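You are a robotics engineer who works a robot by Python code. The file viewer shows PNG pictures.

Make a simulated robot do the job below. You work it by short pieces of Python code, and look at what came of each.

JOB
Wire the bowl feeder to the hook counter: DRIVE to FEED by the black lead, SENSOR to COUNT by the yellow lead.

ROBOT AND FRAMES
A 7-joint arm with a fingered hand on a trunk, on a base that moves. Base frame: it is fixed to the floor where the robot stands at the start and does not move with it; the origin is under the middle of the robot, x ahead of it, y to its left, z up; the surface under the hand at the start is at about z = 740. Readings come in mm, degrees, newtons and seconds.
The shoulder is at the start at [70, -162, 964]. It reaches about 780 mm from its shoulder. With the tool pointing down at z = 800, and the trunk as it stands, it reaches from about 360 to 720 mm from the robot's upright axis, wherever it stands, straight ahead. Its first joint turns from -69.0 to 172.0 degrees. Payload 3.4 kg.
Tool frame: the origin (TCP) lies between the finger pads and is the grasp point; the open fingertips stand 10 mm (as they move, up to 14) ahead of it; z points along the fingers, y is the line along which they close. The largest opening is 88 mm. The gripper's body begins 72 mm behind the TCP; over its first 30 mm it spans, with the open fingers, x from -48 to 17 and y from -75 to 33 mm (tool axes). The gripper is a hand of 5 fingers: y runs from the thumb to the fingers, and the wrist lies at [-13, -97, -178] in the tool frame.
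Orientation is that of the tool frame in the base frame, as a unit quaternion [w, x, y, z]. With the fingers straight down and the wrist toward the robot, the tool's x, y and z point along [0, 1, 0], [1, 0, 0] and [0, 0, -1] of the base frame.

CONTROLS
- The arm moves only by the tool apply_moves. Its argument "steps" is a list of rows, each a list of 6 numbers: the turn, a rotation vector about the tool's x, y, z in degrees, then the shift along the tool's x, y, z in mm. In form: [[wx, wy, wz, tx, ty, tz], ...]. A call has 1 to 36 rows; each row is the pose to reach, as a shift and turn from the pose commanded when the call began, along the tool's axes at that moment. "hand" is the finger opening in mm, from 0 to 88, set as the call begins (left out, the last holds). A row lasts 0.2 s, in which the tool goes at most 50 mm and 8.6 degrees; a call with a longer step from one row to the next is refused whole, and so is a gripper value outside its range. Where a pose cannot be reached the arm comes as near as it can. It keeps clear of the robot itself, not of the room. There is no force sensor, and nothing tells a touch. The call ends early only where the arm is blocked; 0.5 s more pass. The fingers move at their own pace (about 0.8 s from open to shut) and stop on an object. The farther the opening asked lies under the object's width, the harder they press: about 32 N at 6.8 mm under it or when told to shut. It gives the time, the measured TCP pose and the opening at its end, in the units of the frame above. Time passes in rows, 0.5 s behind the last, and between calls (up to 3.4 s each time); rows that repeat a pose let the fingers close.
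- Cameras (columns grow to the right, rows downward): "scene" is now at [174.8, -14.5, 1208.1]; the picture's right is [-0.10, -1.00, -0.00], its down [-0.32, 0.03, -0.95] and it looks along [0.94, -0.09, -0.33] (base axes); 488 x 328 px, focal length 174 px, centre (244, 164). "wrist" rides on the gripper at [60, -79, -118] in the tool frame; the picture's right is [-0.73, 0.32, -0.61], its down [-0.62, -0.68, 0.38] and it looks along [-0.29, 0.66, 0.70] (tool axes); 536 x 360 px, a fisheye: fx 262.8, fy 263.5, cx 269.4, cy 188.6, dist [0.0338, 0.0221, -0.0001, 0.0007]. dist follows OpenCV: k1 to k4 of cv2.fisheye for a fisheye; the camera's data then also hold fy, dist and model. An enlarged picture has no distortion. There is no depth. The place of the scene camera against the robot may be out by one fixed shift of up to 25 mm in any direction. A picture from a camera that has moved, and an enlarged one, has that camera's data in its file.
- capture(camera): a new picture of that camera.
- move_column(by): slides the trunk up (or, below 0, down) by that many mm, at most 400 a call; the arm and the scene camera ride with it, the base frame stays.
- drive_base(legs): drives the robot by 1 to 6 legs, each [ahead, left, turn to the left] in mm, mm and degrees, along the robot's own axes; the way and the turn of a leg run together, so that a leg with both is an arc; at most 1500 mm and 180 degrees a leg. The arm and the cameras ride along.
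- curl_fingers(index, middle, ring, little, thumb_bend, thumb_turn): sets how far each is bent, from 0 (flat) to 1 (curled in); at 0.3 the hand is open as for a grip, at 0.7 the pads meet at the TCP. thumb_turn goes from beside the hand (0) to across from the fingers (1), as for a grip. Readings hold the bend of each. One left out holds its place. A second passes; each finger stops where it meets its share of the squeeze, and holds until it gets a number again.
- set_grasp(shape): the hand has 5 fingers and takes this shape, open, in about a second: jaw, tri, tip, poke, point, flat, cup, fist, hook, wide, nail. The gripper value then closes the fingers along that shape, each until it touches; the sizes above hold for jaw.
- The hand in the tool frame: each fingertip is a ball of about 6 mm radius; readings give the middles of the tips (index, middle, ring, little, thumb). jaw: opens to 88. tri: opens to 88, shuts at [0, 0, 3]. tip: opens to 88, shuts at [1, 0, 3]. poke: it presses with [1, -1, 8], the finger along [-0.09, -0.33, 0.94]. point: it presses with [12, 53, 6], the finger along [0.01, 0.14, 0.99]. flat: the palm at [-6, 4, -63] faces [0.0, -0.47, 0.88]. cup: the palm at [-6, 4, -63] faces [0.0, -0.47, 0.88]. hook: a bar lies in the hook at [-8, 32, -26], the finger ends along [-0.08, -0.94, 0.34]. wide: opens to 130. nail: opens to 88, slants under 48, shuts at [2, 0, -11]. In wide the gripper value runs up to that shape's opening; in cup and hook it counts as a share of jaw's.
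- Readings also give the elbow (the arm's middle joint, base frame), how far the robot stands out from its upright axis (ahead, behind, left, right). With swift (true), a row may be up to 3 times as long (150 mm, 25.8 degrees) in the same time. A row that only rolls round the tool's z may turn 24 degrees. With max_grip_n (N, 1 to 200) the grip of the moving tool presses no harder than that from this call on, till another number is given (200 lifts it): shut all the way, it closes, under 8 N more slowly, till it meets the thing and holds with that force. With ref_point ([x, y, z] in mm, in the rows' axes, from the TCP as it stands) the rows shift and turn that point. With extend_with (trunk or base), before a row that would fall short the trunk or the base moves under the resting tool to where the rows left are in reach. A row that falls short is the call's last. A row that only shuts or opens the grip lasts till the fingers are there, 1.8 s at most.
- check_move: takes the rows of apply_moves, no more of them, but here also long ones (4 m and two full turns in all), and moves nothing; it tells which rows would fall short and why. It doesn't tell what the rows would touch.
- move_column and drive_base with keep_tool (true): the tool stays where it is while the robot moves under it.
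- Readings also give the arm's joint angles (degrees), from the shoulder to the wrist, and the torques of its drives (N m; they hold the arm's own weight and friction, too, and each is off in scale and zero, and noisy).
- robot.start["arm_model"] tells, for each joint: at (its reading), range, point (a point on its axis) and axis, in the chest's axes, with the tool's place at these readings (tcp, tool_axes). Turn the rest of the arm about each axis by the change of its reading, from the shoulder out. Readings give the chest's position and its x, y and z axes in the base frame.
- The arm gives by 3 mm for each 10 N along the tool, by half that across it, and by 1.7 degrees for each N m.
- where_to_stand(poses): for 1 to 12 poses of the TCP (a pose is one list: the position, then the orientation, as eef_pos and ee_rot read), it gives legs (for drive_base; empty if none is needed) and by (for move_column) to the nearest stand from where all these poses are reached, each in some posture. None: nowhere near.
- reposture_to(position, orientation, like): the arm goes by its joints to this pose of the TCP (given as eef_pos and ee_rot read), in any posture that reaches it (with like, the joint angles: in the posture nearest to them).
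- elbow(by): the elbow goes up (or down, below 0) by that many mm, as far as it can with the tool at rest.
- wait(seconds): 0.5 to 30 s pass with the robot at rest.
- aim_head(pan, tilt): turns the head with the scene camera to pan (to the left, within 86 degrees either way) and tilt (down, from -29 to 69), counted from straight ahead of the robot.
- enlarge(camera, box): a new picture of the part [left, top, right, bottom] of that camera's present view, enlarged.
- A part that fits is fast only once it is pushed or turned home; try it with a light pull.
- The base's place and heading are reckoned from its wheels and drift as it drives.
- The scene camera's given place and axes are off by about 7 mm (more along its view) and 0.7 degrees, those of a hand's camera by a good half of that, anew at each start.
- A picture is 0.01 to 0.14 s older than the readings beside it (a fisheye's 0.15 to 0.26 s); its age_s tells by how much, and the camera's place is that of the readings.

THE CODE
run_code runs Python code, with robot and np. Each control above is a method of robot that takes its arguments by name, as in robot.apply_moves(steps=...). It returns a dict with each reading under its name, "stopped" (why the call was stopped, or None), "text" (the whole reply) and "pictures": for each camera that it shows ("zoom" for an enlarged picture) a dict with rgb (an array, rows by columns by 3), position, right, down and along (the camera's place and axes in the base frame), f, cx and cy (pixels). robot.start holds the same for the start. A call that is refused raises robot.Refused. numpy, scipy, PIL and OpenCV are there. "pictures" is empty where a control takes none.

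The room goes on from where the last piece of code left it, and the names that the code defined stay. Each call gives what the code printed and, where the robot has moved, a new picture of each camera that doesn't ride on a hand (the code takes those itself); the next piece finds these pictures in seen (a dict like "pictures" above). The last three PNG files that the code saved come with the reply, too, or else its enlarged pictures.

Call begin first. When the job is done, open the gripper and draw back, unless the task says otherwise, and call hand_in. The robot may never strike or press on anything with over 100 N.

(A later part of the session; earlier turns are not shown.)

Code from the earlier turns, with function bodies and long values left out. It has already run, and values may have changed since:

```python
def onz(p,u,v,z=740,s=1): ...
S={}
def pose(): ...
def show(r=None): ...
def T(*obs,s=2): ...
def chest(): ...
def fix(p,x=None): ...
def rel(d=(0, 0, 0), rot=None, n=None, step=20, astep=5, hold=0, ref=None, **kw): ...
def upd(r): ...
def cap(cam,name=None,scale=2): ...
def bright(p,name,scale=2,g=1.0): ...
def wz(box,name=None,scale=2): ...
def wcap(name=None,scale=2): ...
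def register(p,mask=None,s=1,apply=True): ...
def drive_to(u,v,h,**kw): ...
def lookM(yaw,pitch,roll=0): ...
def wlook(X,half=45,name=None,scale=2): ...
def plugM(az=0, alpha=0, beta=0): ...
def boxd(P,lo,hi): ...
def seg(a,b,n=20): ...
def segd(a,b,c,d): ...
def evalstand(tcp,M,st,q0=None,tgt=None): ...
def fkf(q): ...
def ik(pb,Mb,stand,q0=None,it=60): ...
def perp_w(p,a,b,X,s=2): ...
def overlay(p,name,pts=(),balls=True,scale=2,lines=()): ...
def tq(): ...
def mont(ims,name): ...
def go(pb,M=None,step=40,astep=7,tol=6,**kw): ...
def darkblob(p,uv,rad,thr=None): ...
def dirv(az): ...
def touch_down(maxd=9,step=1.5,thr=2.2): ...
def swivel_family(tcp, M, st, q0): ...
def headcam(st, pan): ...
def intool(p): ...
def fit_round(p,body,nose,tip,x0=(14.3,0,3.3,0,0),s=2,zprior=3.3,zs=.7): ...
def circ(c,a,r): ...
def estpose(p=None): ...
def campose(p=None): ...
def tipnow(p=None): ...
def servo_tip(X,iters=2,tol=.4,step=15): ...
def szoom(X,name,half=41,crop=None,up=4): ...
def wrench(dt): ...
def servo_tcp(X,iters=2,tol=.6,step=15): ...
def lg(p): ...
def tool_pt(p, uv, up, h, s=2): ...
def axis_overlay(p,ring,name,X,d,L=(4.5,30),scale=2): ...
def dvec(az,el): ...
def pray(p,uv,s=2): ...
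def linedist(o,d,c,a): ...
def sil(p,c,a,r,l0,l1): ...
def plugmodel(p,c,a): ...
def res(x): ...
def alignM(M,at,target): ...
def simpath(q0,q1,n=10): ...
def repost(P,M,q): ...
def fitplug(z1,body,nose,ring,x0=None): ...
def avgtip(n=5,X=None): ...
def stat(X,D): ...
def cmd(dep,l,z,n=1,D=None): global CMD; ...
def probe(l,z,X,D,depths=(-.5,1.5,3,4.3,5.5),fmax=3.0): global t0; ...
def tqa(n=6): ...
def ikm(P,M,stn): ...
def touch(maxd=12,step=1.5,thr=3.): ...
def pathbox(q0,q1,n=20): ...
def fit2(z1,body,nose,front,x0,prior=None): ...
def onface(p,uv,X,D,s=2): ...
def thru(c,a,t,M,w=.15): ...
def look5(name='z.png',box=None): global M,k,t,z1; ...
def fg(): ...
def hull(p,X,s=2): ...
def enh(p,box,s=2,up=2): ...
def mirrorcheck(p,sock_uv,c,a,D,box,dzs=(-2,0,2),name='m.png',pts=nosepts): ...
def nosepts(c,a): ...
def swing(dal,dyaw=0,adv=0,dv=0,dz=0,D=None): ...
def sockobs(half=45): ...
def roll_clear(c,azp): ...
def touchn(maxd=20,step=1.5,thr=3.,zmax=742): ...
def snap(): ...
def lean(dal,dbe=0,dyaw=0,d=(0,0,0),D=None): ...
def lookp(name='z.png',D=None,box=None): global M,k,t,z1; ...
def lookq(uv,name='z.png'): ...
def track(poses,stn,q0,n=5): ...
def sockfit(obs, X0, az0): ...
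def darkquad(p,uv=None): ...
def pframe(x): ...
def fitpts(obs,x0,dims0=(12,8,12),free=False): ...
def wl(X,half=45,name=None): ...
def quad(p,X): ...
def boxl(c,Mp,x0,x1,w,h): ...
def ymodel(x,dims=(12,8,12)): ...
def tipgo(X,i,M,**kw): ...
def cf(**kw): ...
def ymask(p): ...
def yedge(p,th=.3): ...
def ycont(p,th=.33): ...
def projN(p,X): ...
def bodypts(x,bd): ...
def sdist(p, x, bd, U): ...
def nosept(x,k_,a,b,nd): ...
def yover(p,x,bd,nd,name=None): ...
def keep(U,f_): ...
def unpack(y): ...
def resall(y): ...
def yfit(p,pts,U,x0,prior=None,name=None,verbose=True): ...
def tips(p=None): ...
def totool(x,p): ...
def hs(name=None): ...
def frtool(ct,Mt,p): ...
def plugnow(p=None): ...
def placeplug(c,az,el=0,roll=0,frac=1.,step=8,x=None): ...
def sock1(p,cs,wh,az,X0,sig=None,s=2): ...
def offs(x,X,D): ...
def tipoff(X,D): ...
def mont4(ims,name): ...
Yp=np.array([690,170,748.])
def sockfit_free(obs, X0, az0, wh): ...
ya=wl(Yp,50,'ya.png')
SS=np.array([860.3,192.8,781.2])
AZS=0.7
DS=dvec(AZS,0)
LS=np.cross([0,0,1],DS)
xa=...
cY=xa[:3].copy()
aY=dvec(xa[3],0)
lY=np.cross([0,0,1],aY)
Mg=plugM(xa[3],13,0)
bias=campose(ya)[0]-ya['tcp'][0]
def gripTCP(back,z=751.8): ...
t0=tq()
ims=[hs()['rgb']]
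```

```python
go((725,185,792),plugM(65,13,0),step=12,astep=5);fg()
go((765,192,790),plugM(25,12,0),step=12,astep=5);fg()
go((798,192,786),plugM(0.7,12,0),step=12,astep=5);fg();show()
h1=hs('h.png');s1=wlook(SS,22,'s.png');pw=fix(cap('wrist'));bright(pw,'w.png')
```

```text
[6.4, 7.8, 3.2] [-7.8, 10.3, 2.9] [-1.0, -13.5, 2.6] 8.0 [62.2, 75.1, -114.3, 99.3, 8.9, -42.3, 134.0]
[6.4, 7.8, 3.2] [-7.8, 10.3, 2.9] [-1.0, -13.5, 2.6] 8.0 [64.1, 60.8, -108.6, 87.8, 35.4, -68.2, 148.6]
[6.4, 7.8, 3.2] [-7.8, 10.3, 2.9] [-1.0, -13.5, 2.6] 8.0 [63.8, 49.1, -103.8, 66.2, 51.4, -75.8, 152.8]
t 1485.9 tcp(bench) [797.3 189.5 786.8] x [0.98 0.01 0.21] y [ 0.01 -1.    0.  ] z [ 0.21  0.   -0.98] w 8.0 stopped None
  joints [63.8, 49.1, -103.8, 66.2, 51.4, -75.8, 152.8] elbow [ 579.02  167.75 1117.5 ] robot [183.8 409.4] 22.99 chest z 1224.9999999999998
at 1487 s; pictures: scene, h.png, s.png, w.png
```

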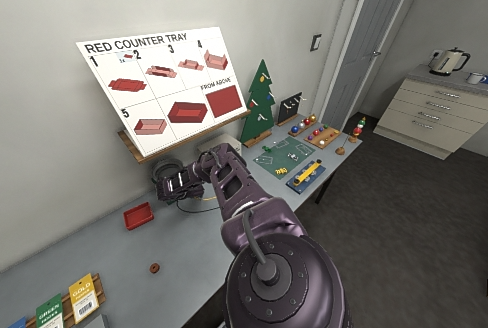

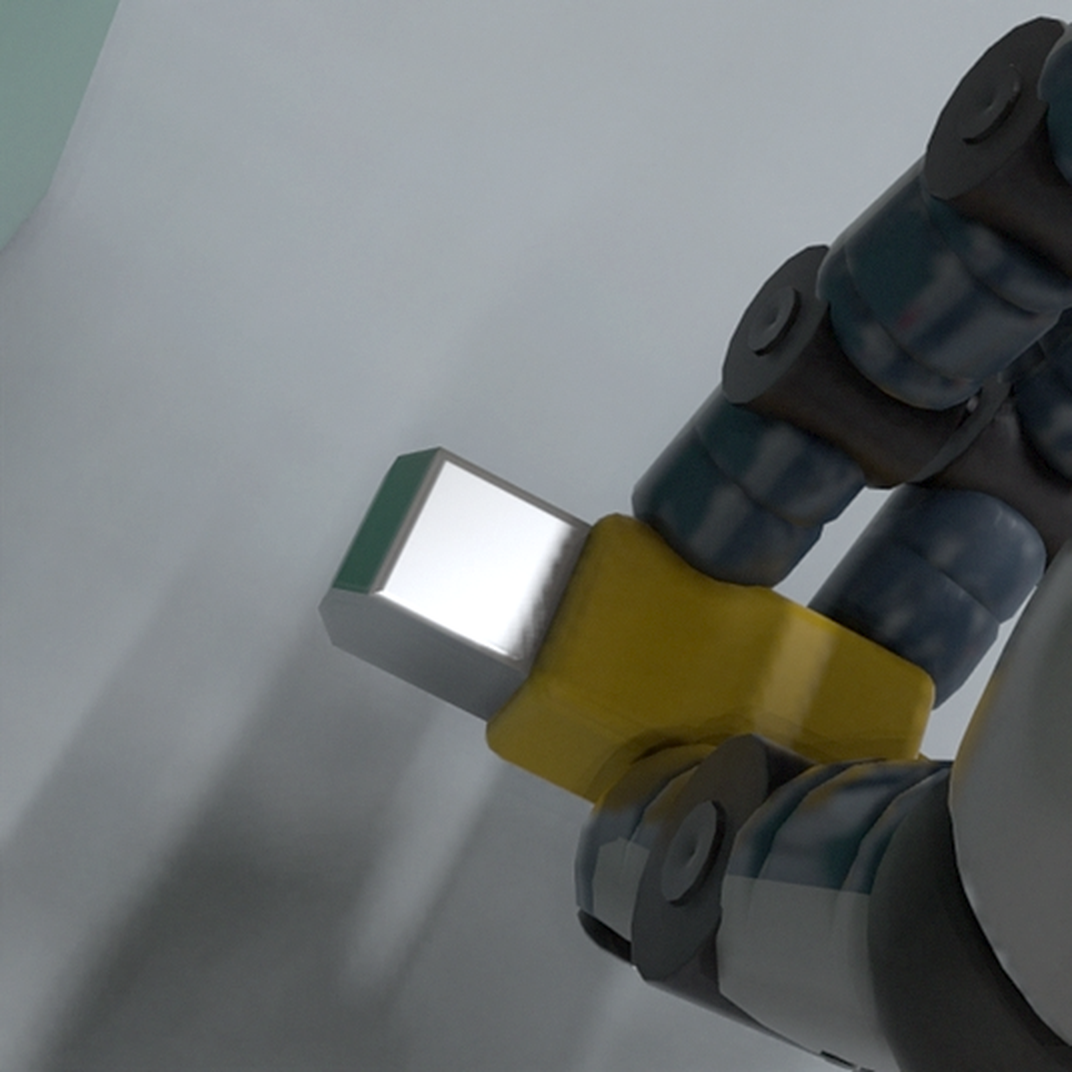

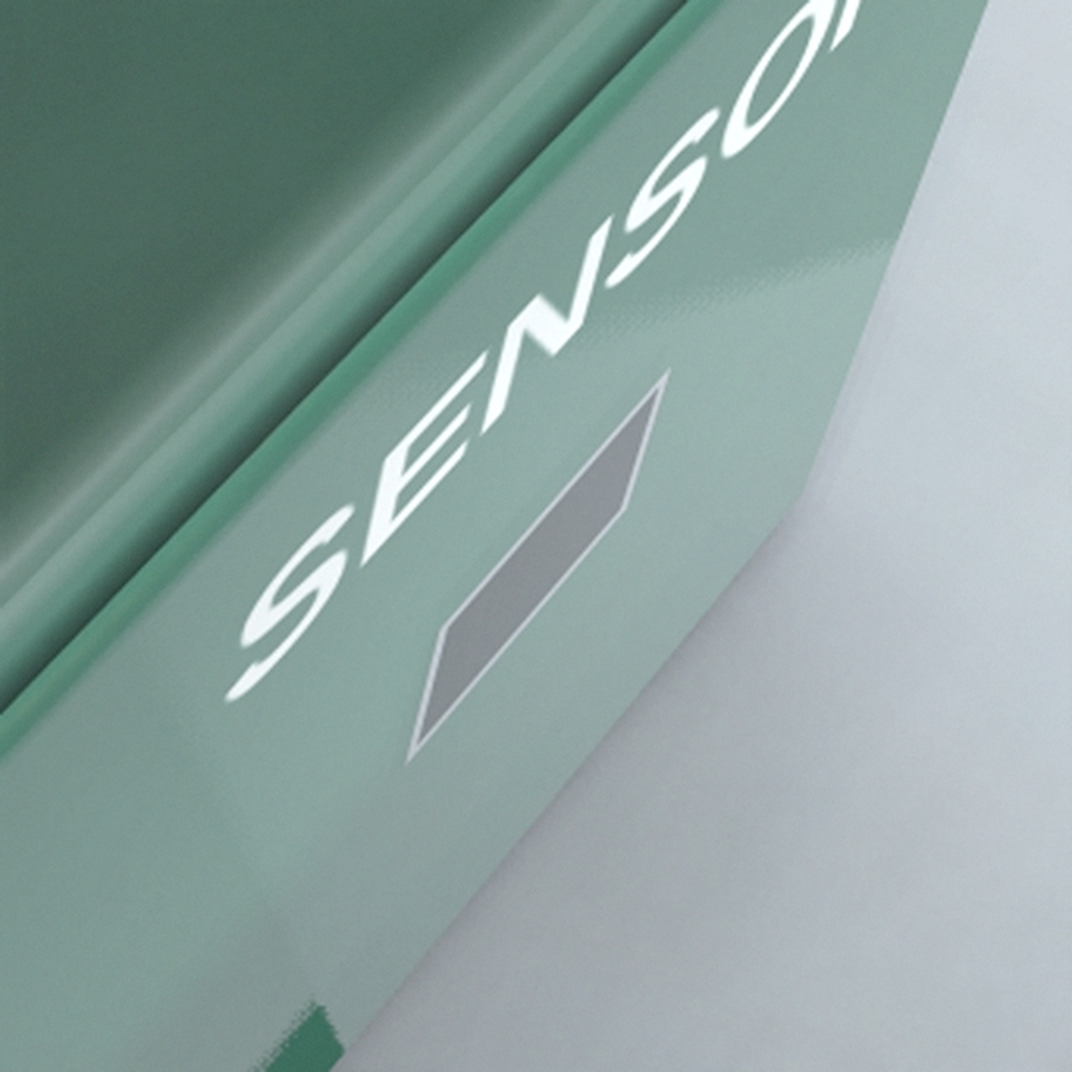

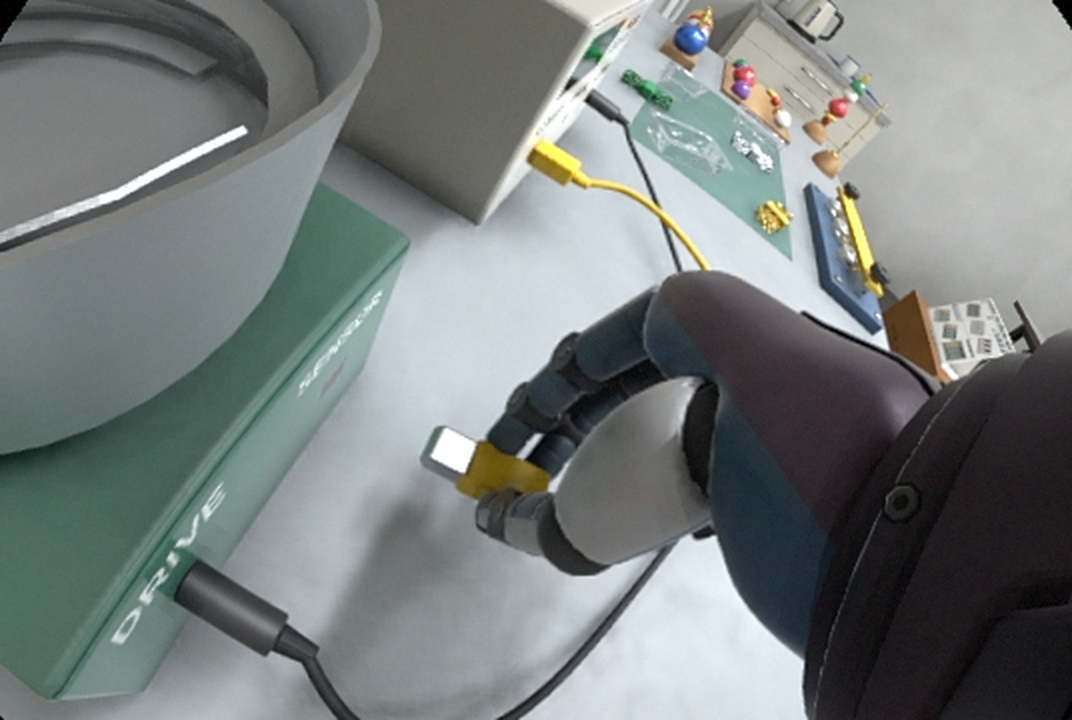

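```python
x1=yfit(h1,[((1,1,1),(372,595)),((1,-1,1),(440,447)),((1,1,-1),(331,644))],[(486,738),(500,759),(580,794),(612,513),(800,601),(915,664),(935,692)],np.r_[812,190,782,3,0,0],None,'o.png')
ct,Mt=totool(x1,h1);print('tool',ct,campose(h1)[0]-h1['tcp'][0])
cs=[(440,630),(671,366),(627,507),(404,768)]
print(sock1(s1,cs,(14.2,10.3),AZS,SS),sock1(s1,cs,(14.2,10.3),AZS,SS,.2))
Xs=sock1(s1,cs,(14.2,10.3),AZS,SS,.4)[0];print(offs(x1,Xs,DS))
```

```text
fit [813.34 193.17 781.87   5.78   1.09   0.99] maxres 4.4
tool [13.43 -1.68  7.22] [ 1.35  1.79 -0.68]
(array([860.25, 193.84, 781.36]), np.float64(0.6793456512763214)) (array([860.29, 193.76, 781.2 ]), np.float64(0.6582148595164957))
[-33.01   1.22   0.92]
at 1487 s; pictures: o.png
```

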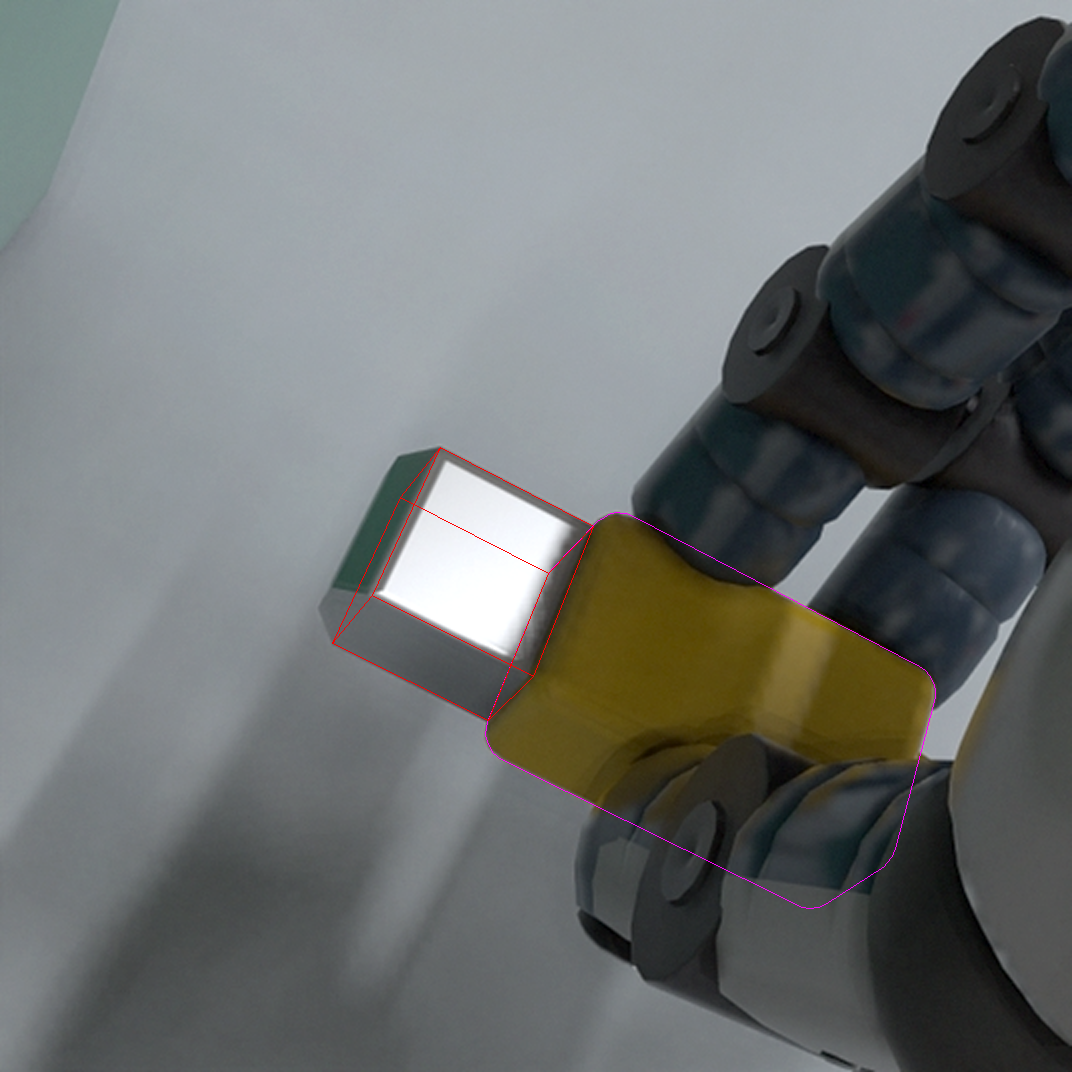

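```python
placeplug(Xs-37*DS,AZS+.3,0.3,0.3,x=x1,step=4)
h2=hs('h.png');s2=wlook(SS,22,'s.png');fg();print(plugnow(h2),campose(h2)[0]-h2['tcp'][0])
```

```text
move [ 9.9  0.1 -0.7] rot [-0.7  0.7 -4.8]
[6.3, 9.0, 2.5] [-8.4, 10.4, 3.0] [-1.4, -12.9, 2.3] 9.8 [63.6, 44.9, -102.2, 57.8, 54.7, -77.4, 150.6]
[822.32 191.61 782.33   1.1    0.07   0.33] [-1.47 -1.24 -1.06]
at 1489 s; pictures: scene, h.png, s.png
```

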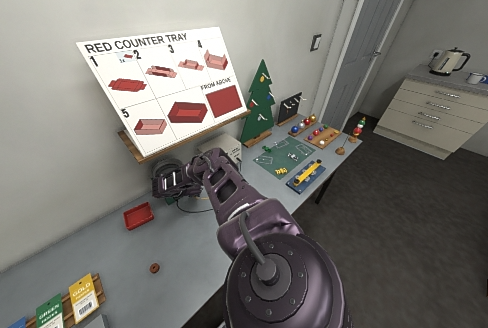

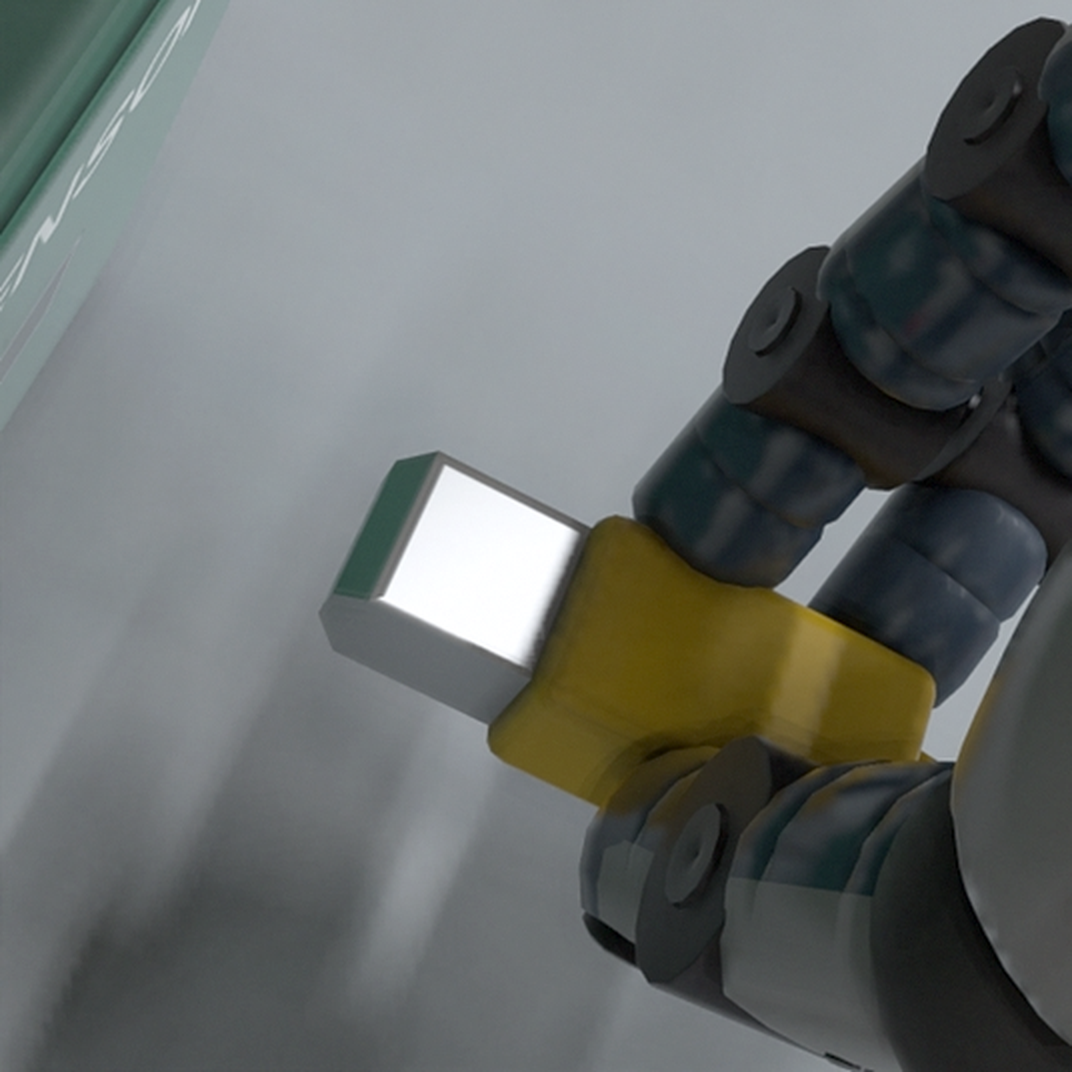

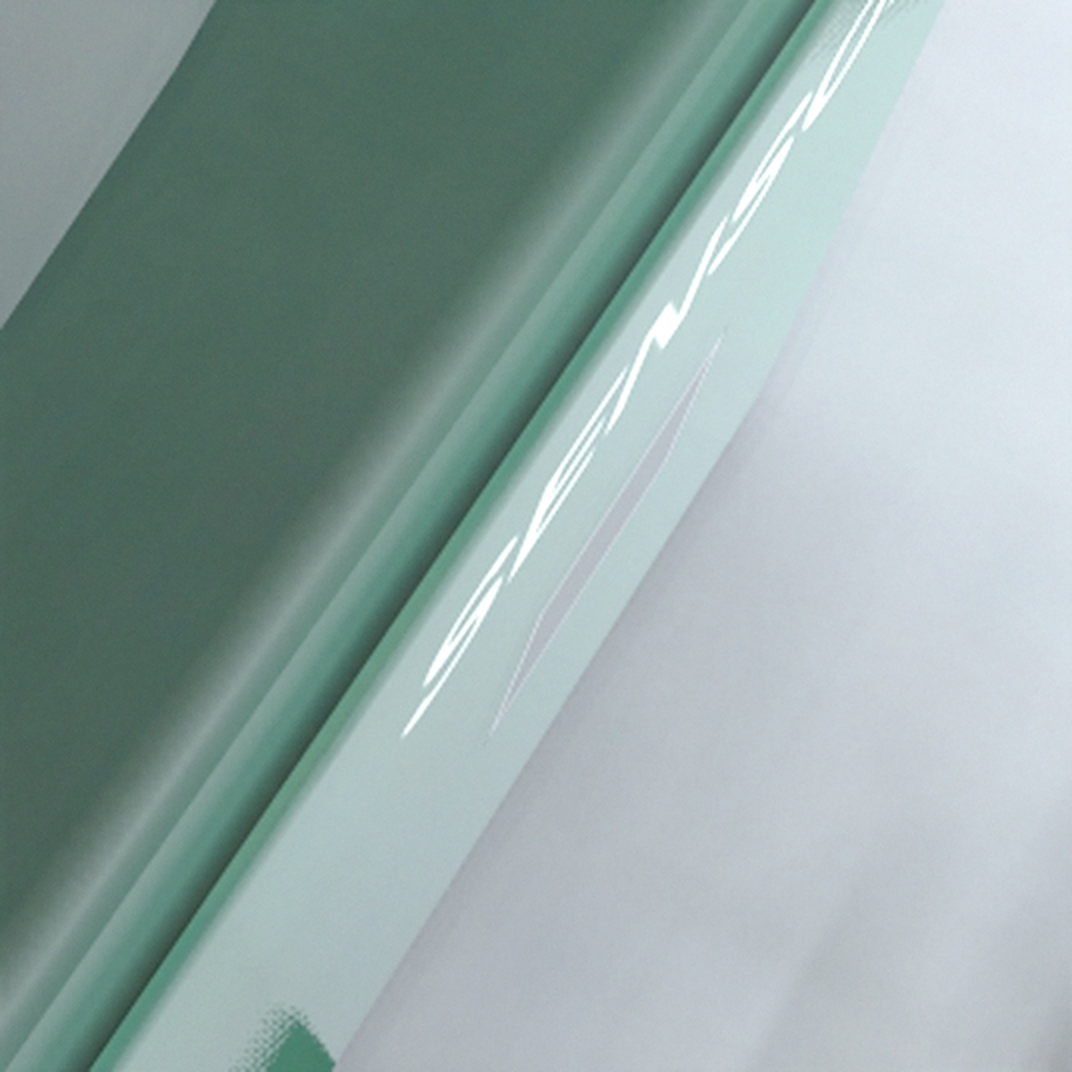

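```python
x2=yfit(h2,[((1,1,1),(373,600)),((1,-1,1),(439,451)),((1,1,-1),(333,649))],[(488,741),(502,762),(582,797),(613,516),(800,602),(916,665),(936,693)],plugnow(h2),None)
print('tool',totool(x2,h2)[0])
cs=[(540,611),(728,324),(673,466),(483,749)]
print(sock1(s2,cs,(14.2,10.3),AZS,SS),sock1(s2,cs,(14.2,10.3),AZS,SS,.2))
for zz in (780.2,781.2,782.2): print(zz,offs(x2,onz(s2,606,539,zz,2),DS))
```

```text
fit [822.13 191.64 782.08   1.77   0.03   0.29] maxres 2.8
tool [13.18 -1.7   7.42]
(array([858.99, 192.22, 782.03]), np.float64(3.228619134086822)) (array([859.06, 191.77, 781.23]), np.float64(3.0783143786676797))
780.2 [-22.95   0.94   1.88]
781.2 [-22.88   0.38   0.88]
782.2 [-22.81  -0.18  -0.12]
at 1489 s; pictures: none, as the robot has not moved
```

```python
ct,Mt=totool(x2,h2)
e6=tipoff(SS,DS)-np.array([-22.85,.15,.5]);print('bias',e6)
rel(16.3*DS-.15*LS+[0,0,-.4],n=5);rel(2.5*DS,n=1);t0=tq();dep=-4.
for i in range(10):
    rel(1.5*DS,n=1);dep+=1.5;F_=wrench(tq()-t0);print(dep,(tipoff(SS,DS)-e6).round(1),F_.round(1),S['fingertips'][0],S['fingertips'][4])
    if -F_@DS>4.5: break
h3=hs('h.png');pw=fix(cap('wrist'));bright(pw,'w.png');fg()
```

```text
bias [0.14 0.73 1.43]
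-2.5 [-4.1 -0.3 -1.1] [-0.  -0.2  0.6] [8.1, 8.4, 2.9] [-0.8, -11.9, 3.4]
-1.0 [-2.1  1.  -1.7] [-0.3  0.2  1.2] [8.1, 8.4, 2.9] [-0.8, -11.9, 3.4]
0.5 [ 0.5 -0.3 -2. ] [-0.4  0.2  0.6] [8.1, 8.4, 2.9] [-0.8, -11.9, 3.4]
2.0 [ 1.1 -0.4 -2. ] [-3.  -0.5  1.5] [8.1, 8.4, 2.9] [-0.8, -11.9, 3.4]
3.5 [ 1.1  0.9 -0.6] [-4.8 -1.7 -0.6] [8.1, 8.4, 2.9] [-0.8, -11.9, 3.4]
[8.1, 8.4, 2.9] [-7.3, 11.1, 3.5] [-0.8, -11.9, 3.4] 8.8 [63.0, 39.1, -100.5, 44.0, 56.4, -74.3, 142.8]
at 1495 s; pictures: scene, h.png, w.png
```

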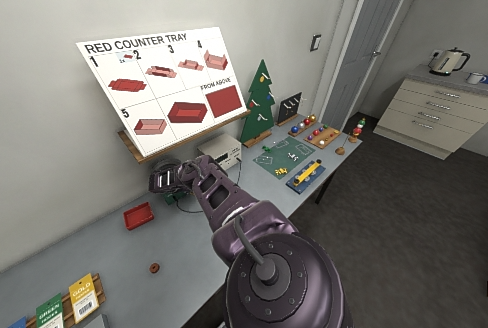

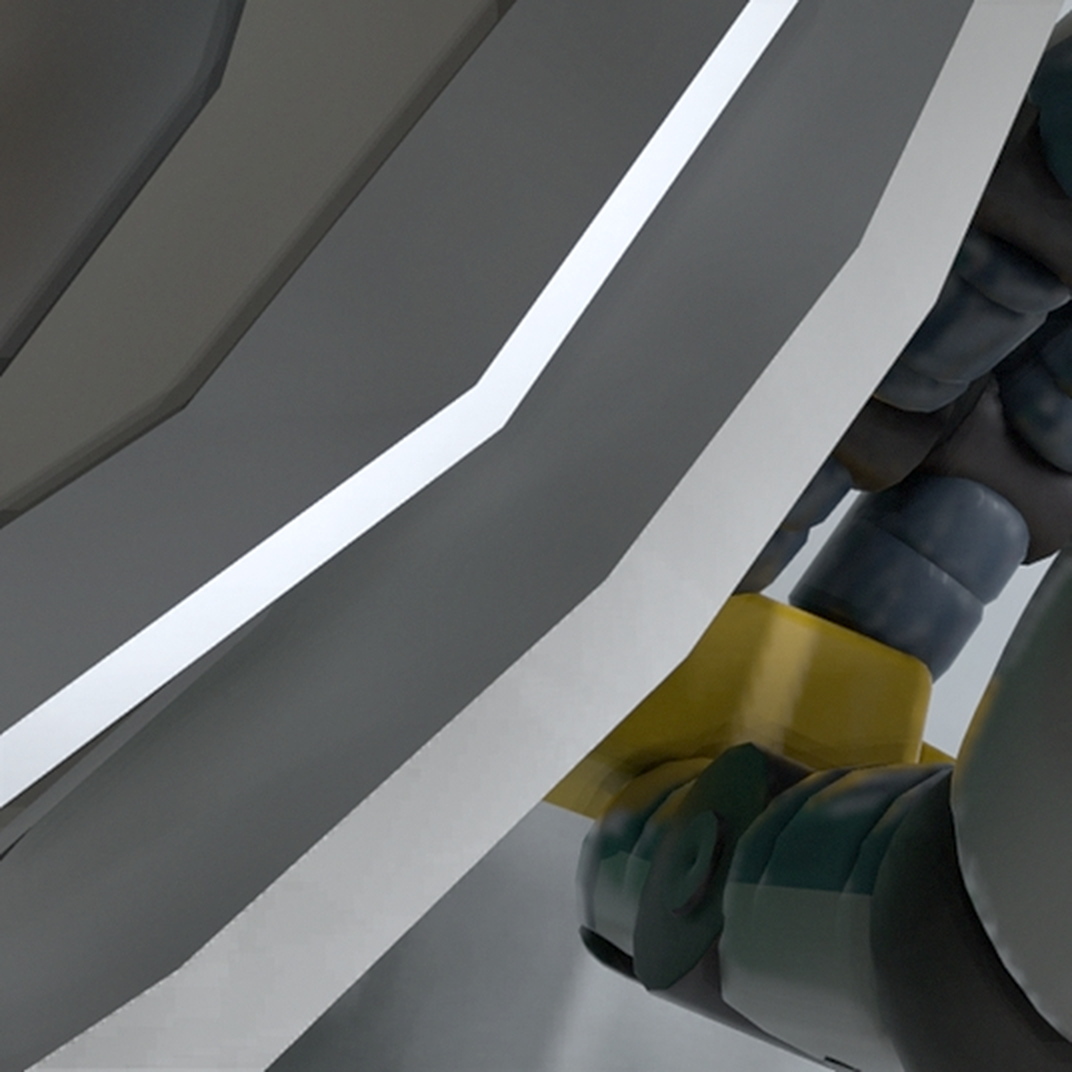

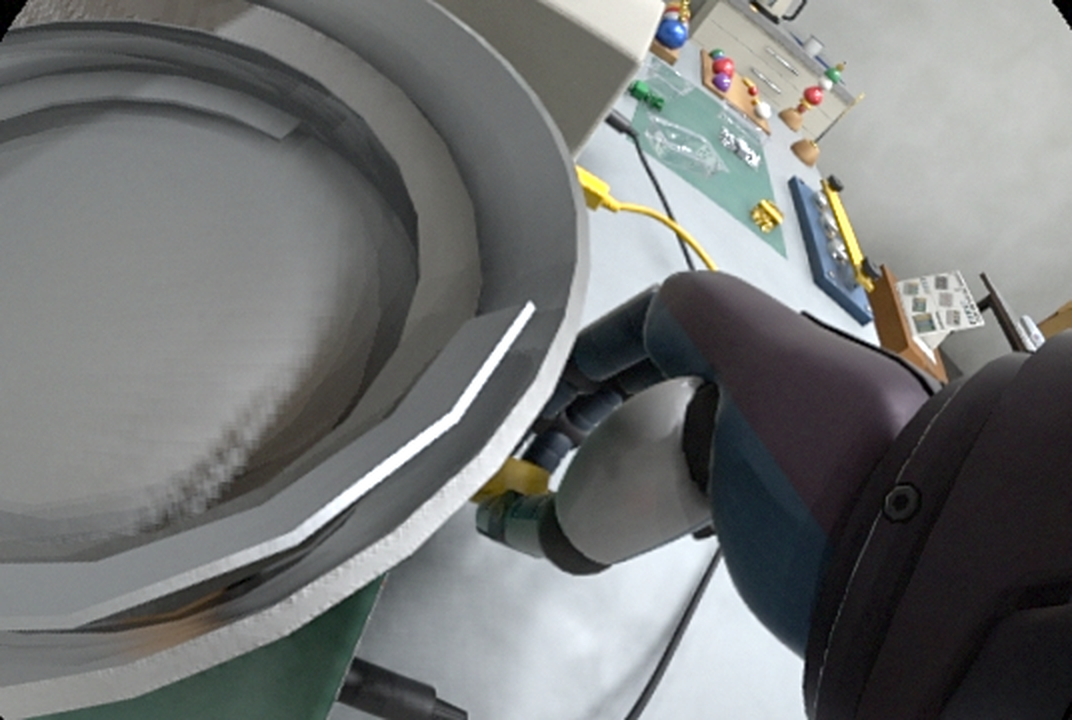

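```python
for uv in [(570,150),(588,230),(575,330),(530,420),(440,530),(300,625),(100,690)]: print(onz(pw,*uv,878,2).round(0))
print('cam',pw['position'],'tcp',pose()[0])
def where(dt):
    cp,cM=chest();p,M,pts,axs=fkf(np.array(S['joint angles']));Wt=1/np.array([.45,.5,.3,.35,.1,.1,.06]);out={}
    for nm,X in dict(nose=(27,-2,10),index=(14,8,3),thenar=(22,-30,-75),knuckle=(20,20,-70),cam=(70,-79,-105)).items():
        J=np.cross(axs,p+M@np.array(X,float)-pts)/1000;f_,r_=np.linalg.lstsq(J*Wt[:,None],-dt*Wt,rcond=None)[:2];out[nm]=((cM@f_).round(1).tolist(),r_.round(1).tolist())
    return out
print((tq()-t0).round(2));print(where(tq()-t0))
x3=yfit(h3,[],[(548,801),(590,816),(780,602),(850,628),(915,657),(931,680)],plugnow(h3),lambda x:(x-plugnow(h3))*np.array([.5,1,1,.5,.5,1]),'o.png');print(plugnow(h3),offs(x3,SS,DS))
```

```text
[872. 185. 878.]
[864. 204. 878.]
[861. 224. 878.]
[863. 239. 878.]
[867. 253. 878.]
[874. 265. 878.]
[884. 275. 878.]
cam [874.97 269.21 917.9 ] tcp [833.04 193.21 786.8 ]
[ 1.87 -0.16  0.54 -0.22 -0.56  0.82  0.17]
{'nose': ([-5.3, -0.2, 0.6], [0.6]), 'index': ([-5.2, -0.2, 0.5], [2.1]), 'thenar': ([-8.4, -0.0, 1.3], [11.1]), 'knuckle': ([-4.9, -0.2, -0.4], [38.1]), 'cam': ([-10.0, -1.3, 0.2], [27.3])}
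fit [848.19 193.11 781.82   4.9   -1.58   0.25] maxres 3.8
[848.12 191.9  782.1    1.8   -0.14   0.19] [1.85 1.48 0.23]
at 1495 s; pictures: o.png
```

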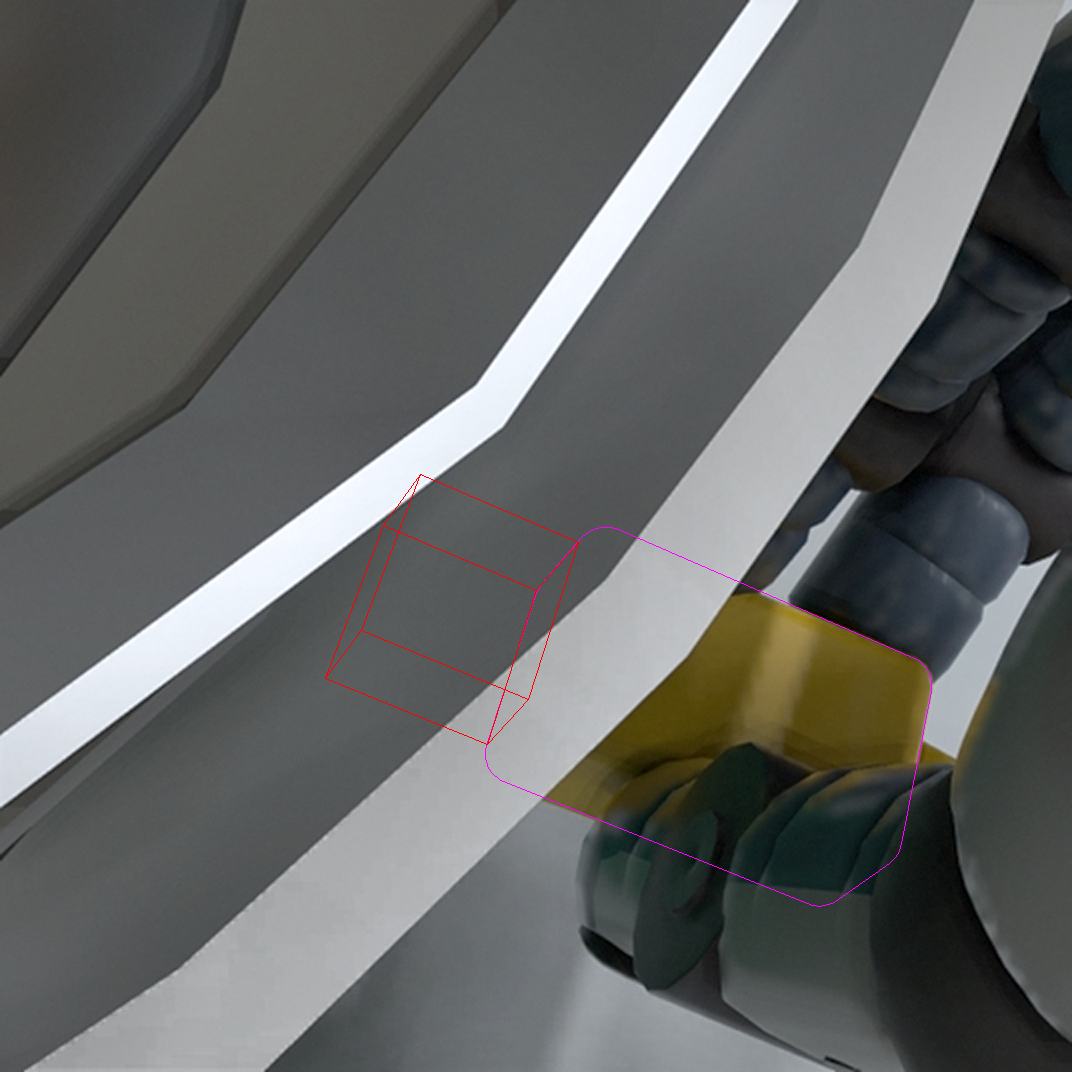

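```python
rel(-8*DS,n=3)
ct,Mt=totool(x3,h3);x_=plugnow();c_,Mp_=pframe(x_)
rel(-17*DS-2*LS+[0,0,.6],rot=(0,-1.5,-3.6),ref=c_+14*Mp_[:,0],n=4)
h4=hs('h.png');s4=wlook(SS,22,'s.png');fg();print(plugnow(h4),campose(h4)[0]-h4['tcp'][0])
```

```text
[8.1, 8.4, 2.9] [-7.1, 10.6, 2.2] [-0.2, -12.6, 2.1] 9.6 [62.6, 43.9, -100.4, 55.9, 54.2, -78.5, 153.2]
[826.08 191.52 781.91   1.51   0.27   0.11] [ 1.21 -0.54  0.02]
at 1499 s; pictures: scene, h.png, s.png
```

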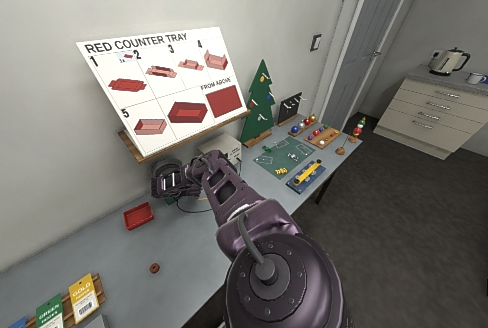

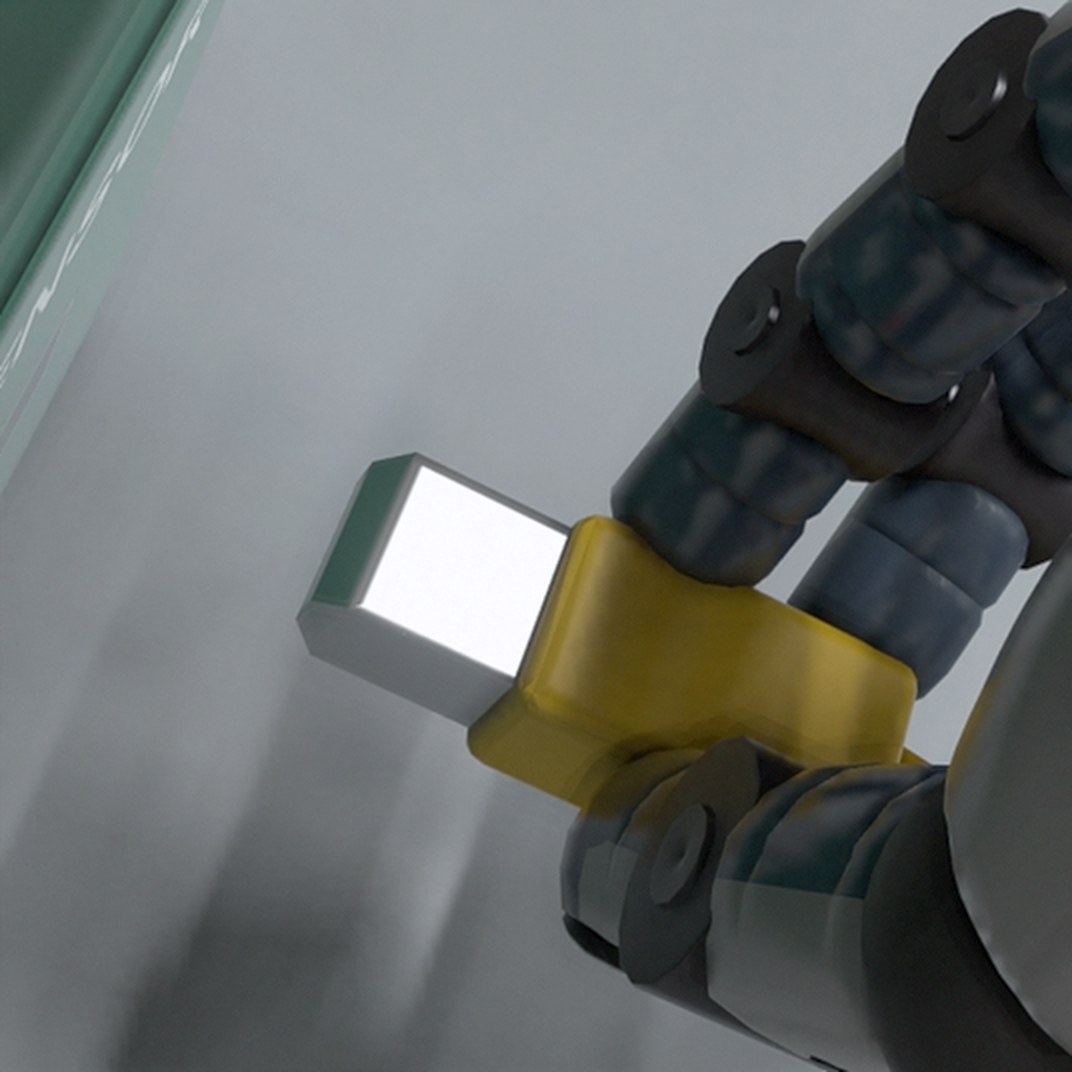

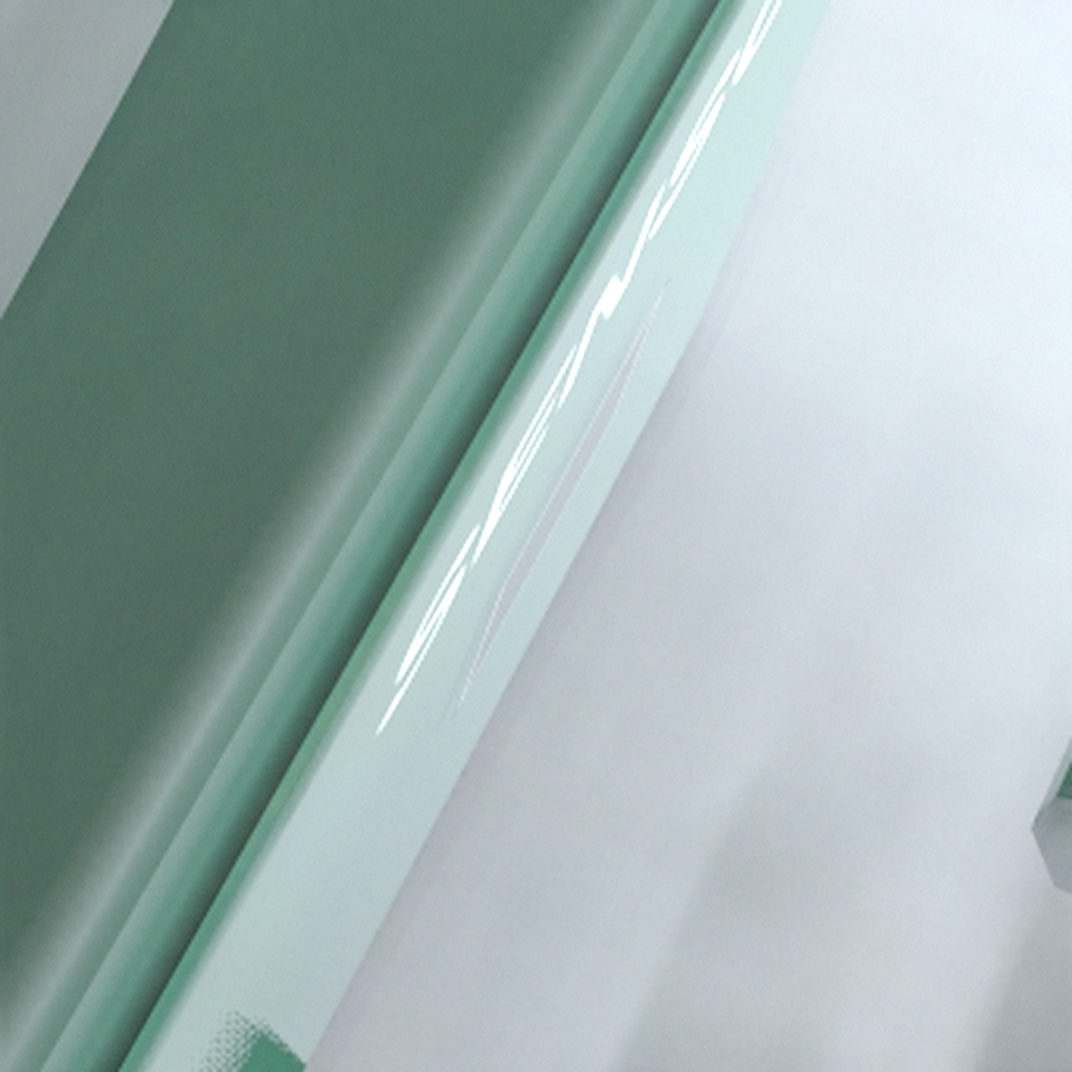

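```python
x4=yfit(h4,[((1,1,1),(353,607)),((1,-1,1),(416,453)),((1,1,-1),(310,656))],[(468,741),(481,763),(560,796),(592,516),(790,604),(898,661),(917,687)],plugnow(h4),None,'o.png')
ct4,Mt4=totool(x4,h4);print('tool',ct4)
cs=[(505,585),(672,275),(620,422),(451,719)]
print(sock1(s4,cs,(14.2,10.3),AZS,SS),sock1(s4,cs,(14.2,10.3),AZS,SS,.2))
for zz in (780.2,781.2,782.2): print(zz,offs(x4,onz(s4,562,500,zz,2),DS))
ct,Mt=ct4,Mt4;print(tipoff(SS,DS))
# letter S tip as a cross-check
print(T((s1,229,700),(s2,403,738),(s4,379,733)),[onz(p,*uv,793,2).round(1) for p,uv in[(s1,(229,700)),(s2,(403,738)),(s4,(379,733))]],[onz(p,*uv,781.2,2).round(1) for p,uv in[(s1,(535,568)),(s2,(606,538)),(s4,(562,500))]])
```

```text
fit [827.19 191.15 782.4   -0.21   2.64  -0.33] maxres 4.5
tool [14.35 -2.68  7.45]
(array([860.79, 192.24, 782.36]), np.float64(3.74572394260584)) (array([860.86, 191.63, 781.24]), np.float64(3.486609525627235))
780.2 [-19.73   0.12   2.85]
781.2 [-19.68  -0.42   1.85]
782.2 [-19.62  -0.97   0.85]
[-20.36  -0.87   1.82]
(array([860.21, 212.7 , 800.91]), [1.2, 1.1, 1.1]) [array([862.2, 210.3, 793. ]), array([860. , 208.3, 793. ]), array([861.6, 208.3, 793. ])] [array([860.3, 193.9, 781.2]), array([859. , 191.9, 781.2]), array([860.8, 191.8, 781.2])]
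at 1499 s; pictures: o.png
```

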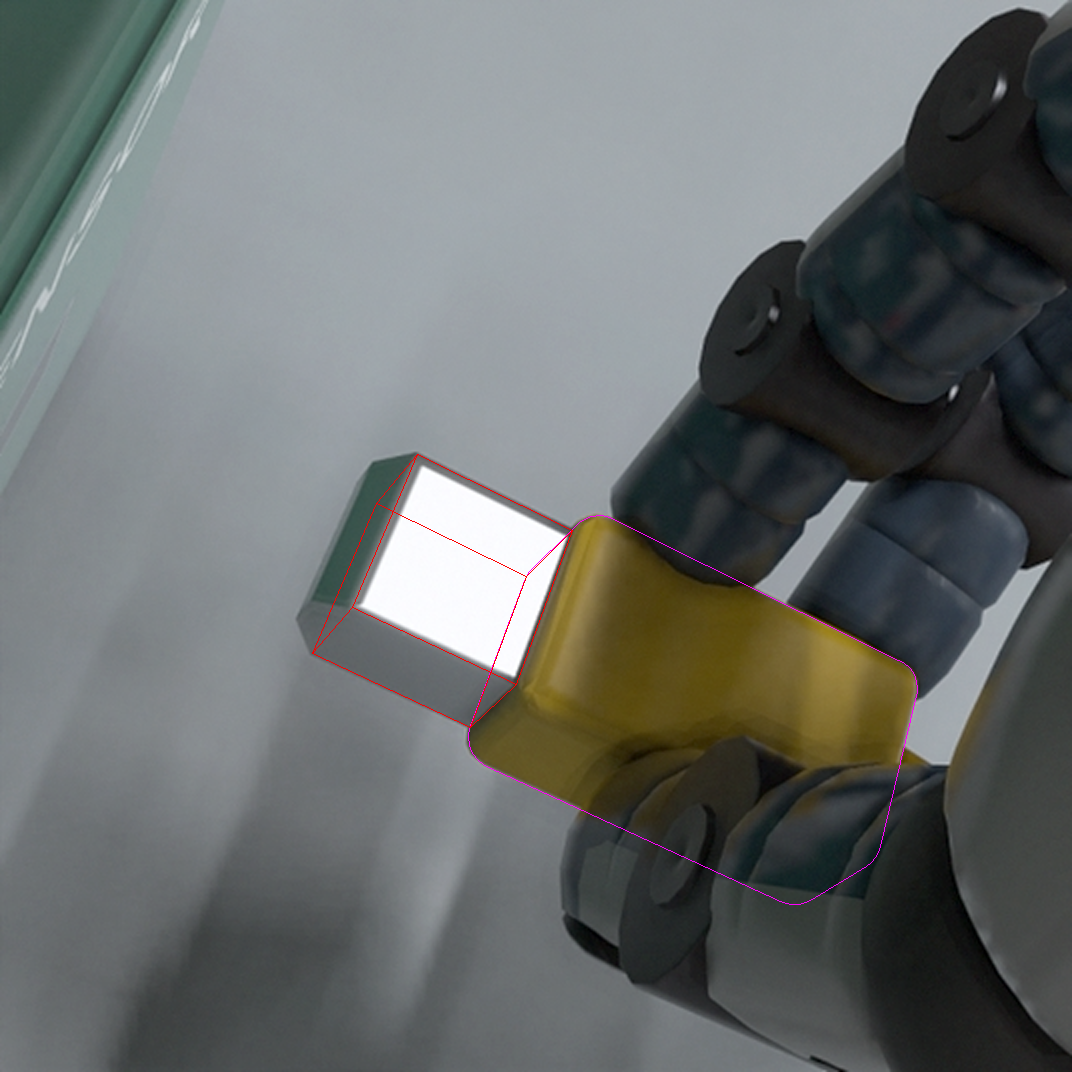

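```python
c_,Mp_=pframe(x4);e6=tipoff(SS,DS)-np.array([-19.7,-.6,1.5])
rel(13.2*DS+.1*LS+[0,0,-.7],rot=(0,1.5,0),ref=c_+14*Mp_[:,0],n=4);rel(2.5*DS,n=1);t0=tq();dep=-4.
for i in range(10):
    rel(1.5*DS,n=1);dep+=1.5;F_=wrench(tq()-t0);print(dep,(tipoff(SS,DS)-e6).round(1),F_.round(1),S['fingertips'][0],S['fingertips'][1],S['fingertips'][4])
    if -F_@DS>4.5: break
h5=hs('h.png');fg();print(where(tq()-t0))
```

```text
-2.5 [-3.7 -0.3 -0.2] [ 0.  -0.3 -0.6] [6.1, 8.2, 3.6] [-7.2, 9.1, 3.2] [1.4, -14.3, 1.5]
-1.0 [-0.7 -0.2  1.9] [ 0.1 -0.2 -0.8] [6.1, 8.2, 3.6] [-8.0, 10.0, 2.8] [0.0, -14.5, 1.6]
0.5 [-0.2 -0.4  0.5] [ 0.  -0.1 -0.7] [6.1, 8.2, 3.6] [-8.0, 10.0, 2.8] [-1.4, -12.7, 3.2]
2.0 [ 2.1  0.3 -0.9] [-1.   1.3  1.1] [6.1, 8.2, 3.6] [-8.0, 10.0, 2.8] [-1.4, -12.7, 3.2]
3.5 [ 2.3  0.5 -0. ] [-0.5  0.5 -0. ] [6.1, 8.2, 3.6] [-8.0, 10.0, 2.8] [-1.6, -13.2, 1.9]
5.0 [ 4.9 -0.1 -0.5] [-1.  -0.4 -0.6] [6.6, 8.1, 3.5] [-8.2, 10.6, 3.2] [-1.6, -13.2, 1.9]
6.5 [ 4.8 -1.   0.7] [-2.8 -0.4  0.1] [6.6, 8.1, 3.5] [-8.2, 10.6, 3.2] [-1.6, -13.2, 1.9]
8.0 [ 5.7 -0.   0.1] [-4.  -0.2 -0. ] [6.6, 8.1, 3.5] [-6.7, 11.5, 3.2] [-1.6, -13.2, 1.9]
9.5 [ 6.7 -0.4 -0. ] [-4.9 -0.8 -0.3] [6.6, 8.1, 3.5] [-6.7, 11.5, 3.2] [-1.6, -13.2, 1.9]
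[6.6, 8.1, 3.5] [-7.2, 9.9, 3.0] [-1.6, -13.2, 1.9] 9.7 [62.1, 35.2, -98.2, 35.8, 57.2, -74.9, 141.3]
{'nose': ([-4.8, -0.4, -0.8], [5.6]), 'index': ([-4.8, -0.4, -0.8], [7.2]), 'thenar': ([-7.6, -0.1, -0.2], [17.1]), 'knuckle': ([-4.6, -0.5, -1.5], [43.3]), 'cam': ([-8.2, -1.2, -1.5], [28.0])}
at 1508 s; pictures: scene, h.png
```

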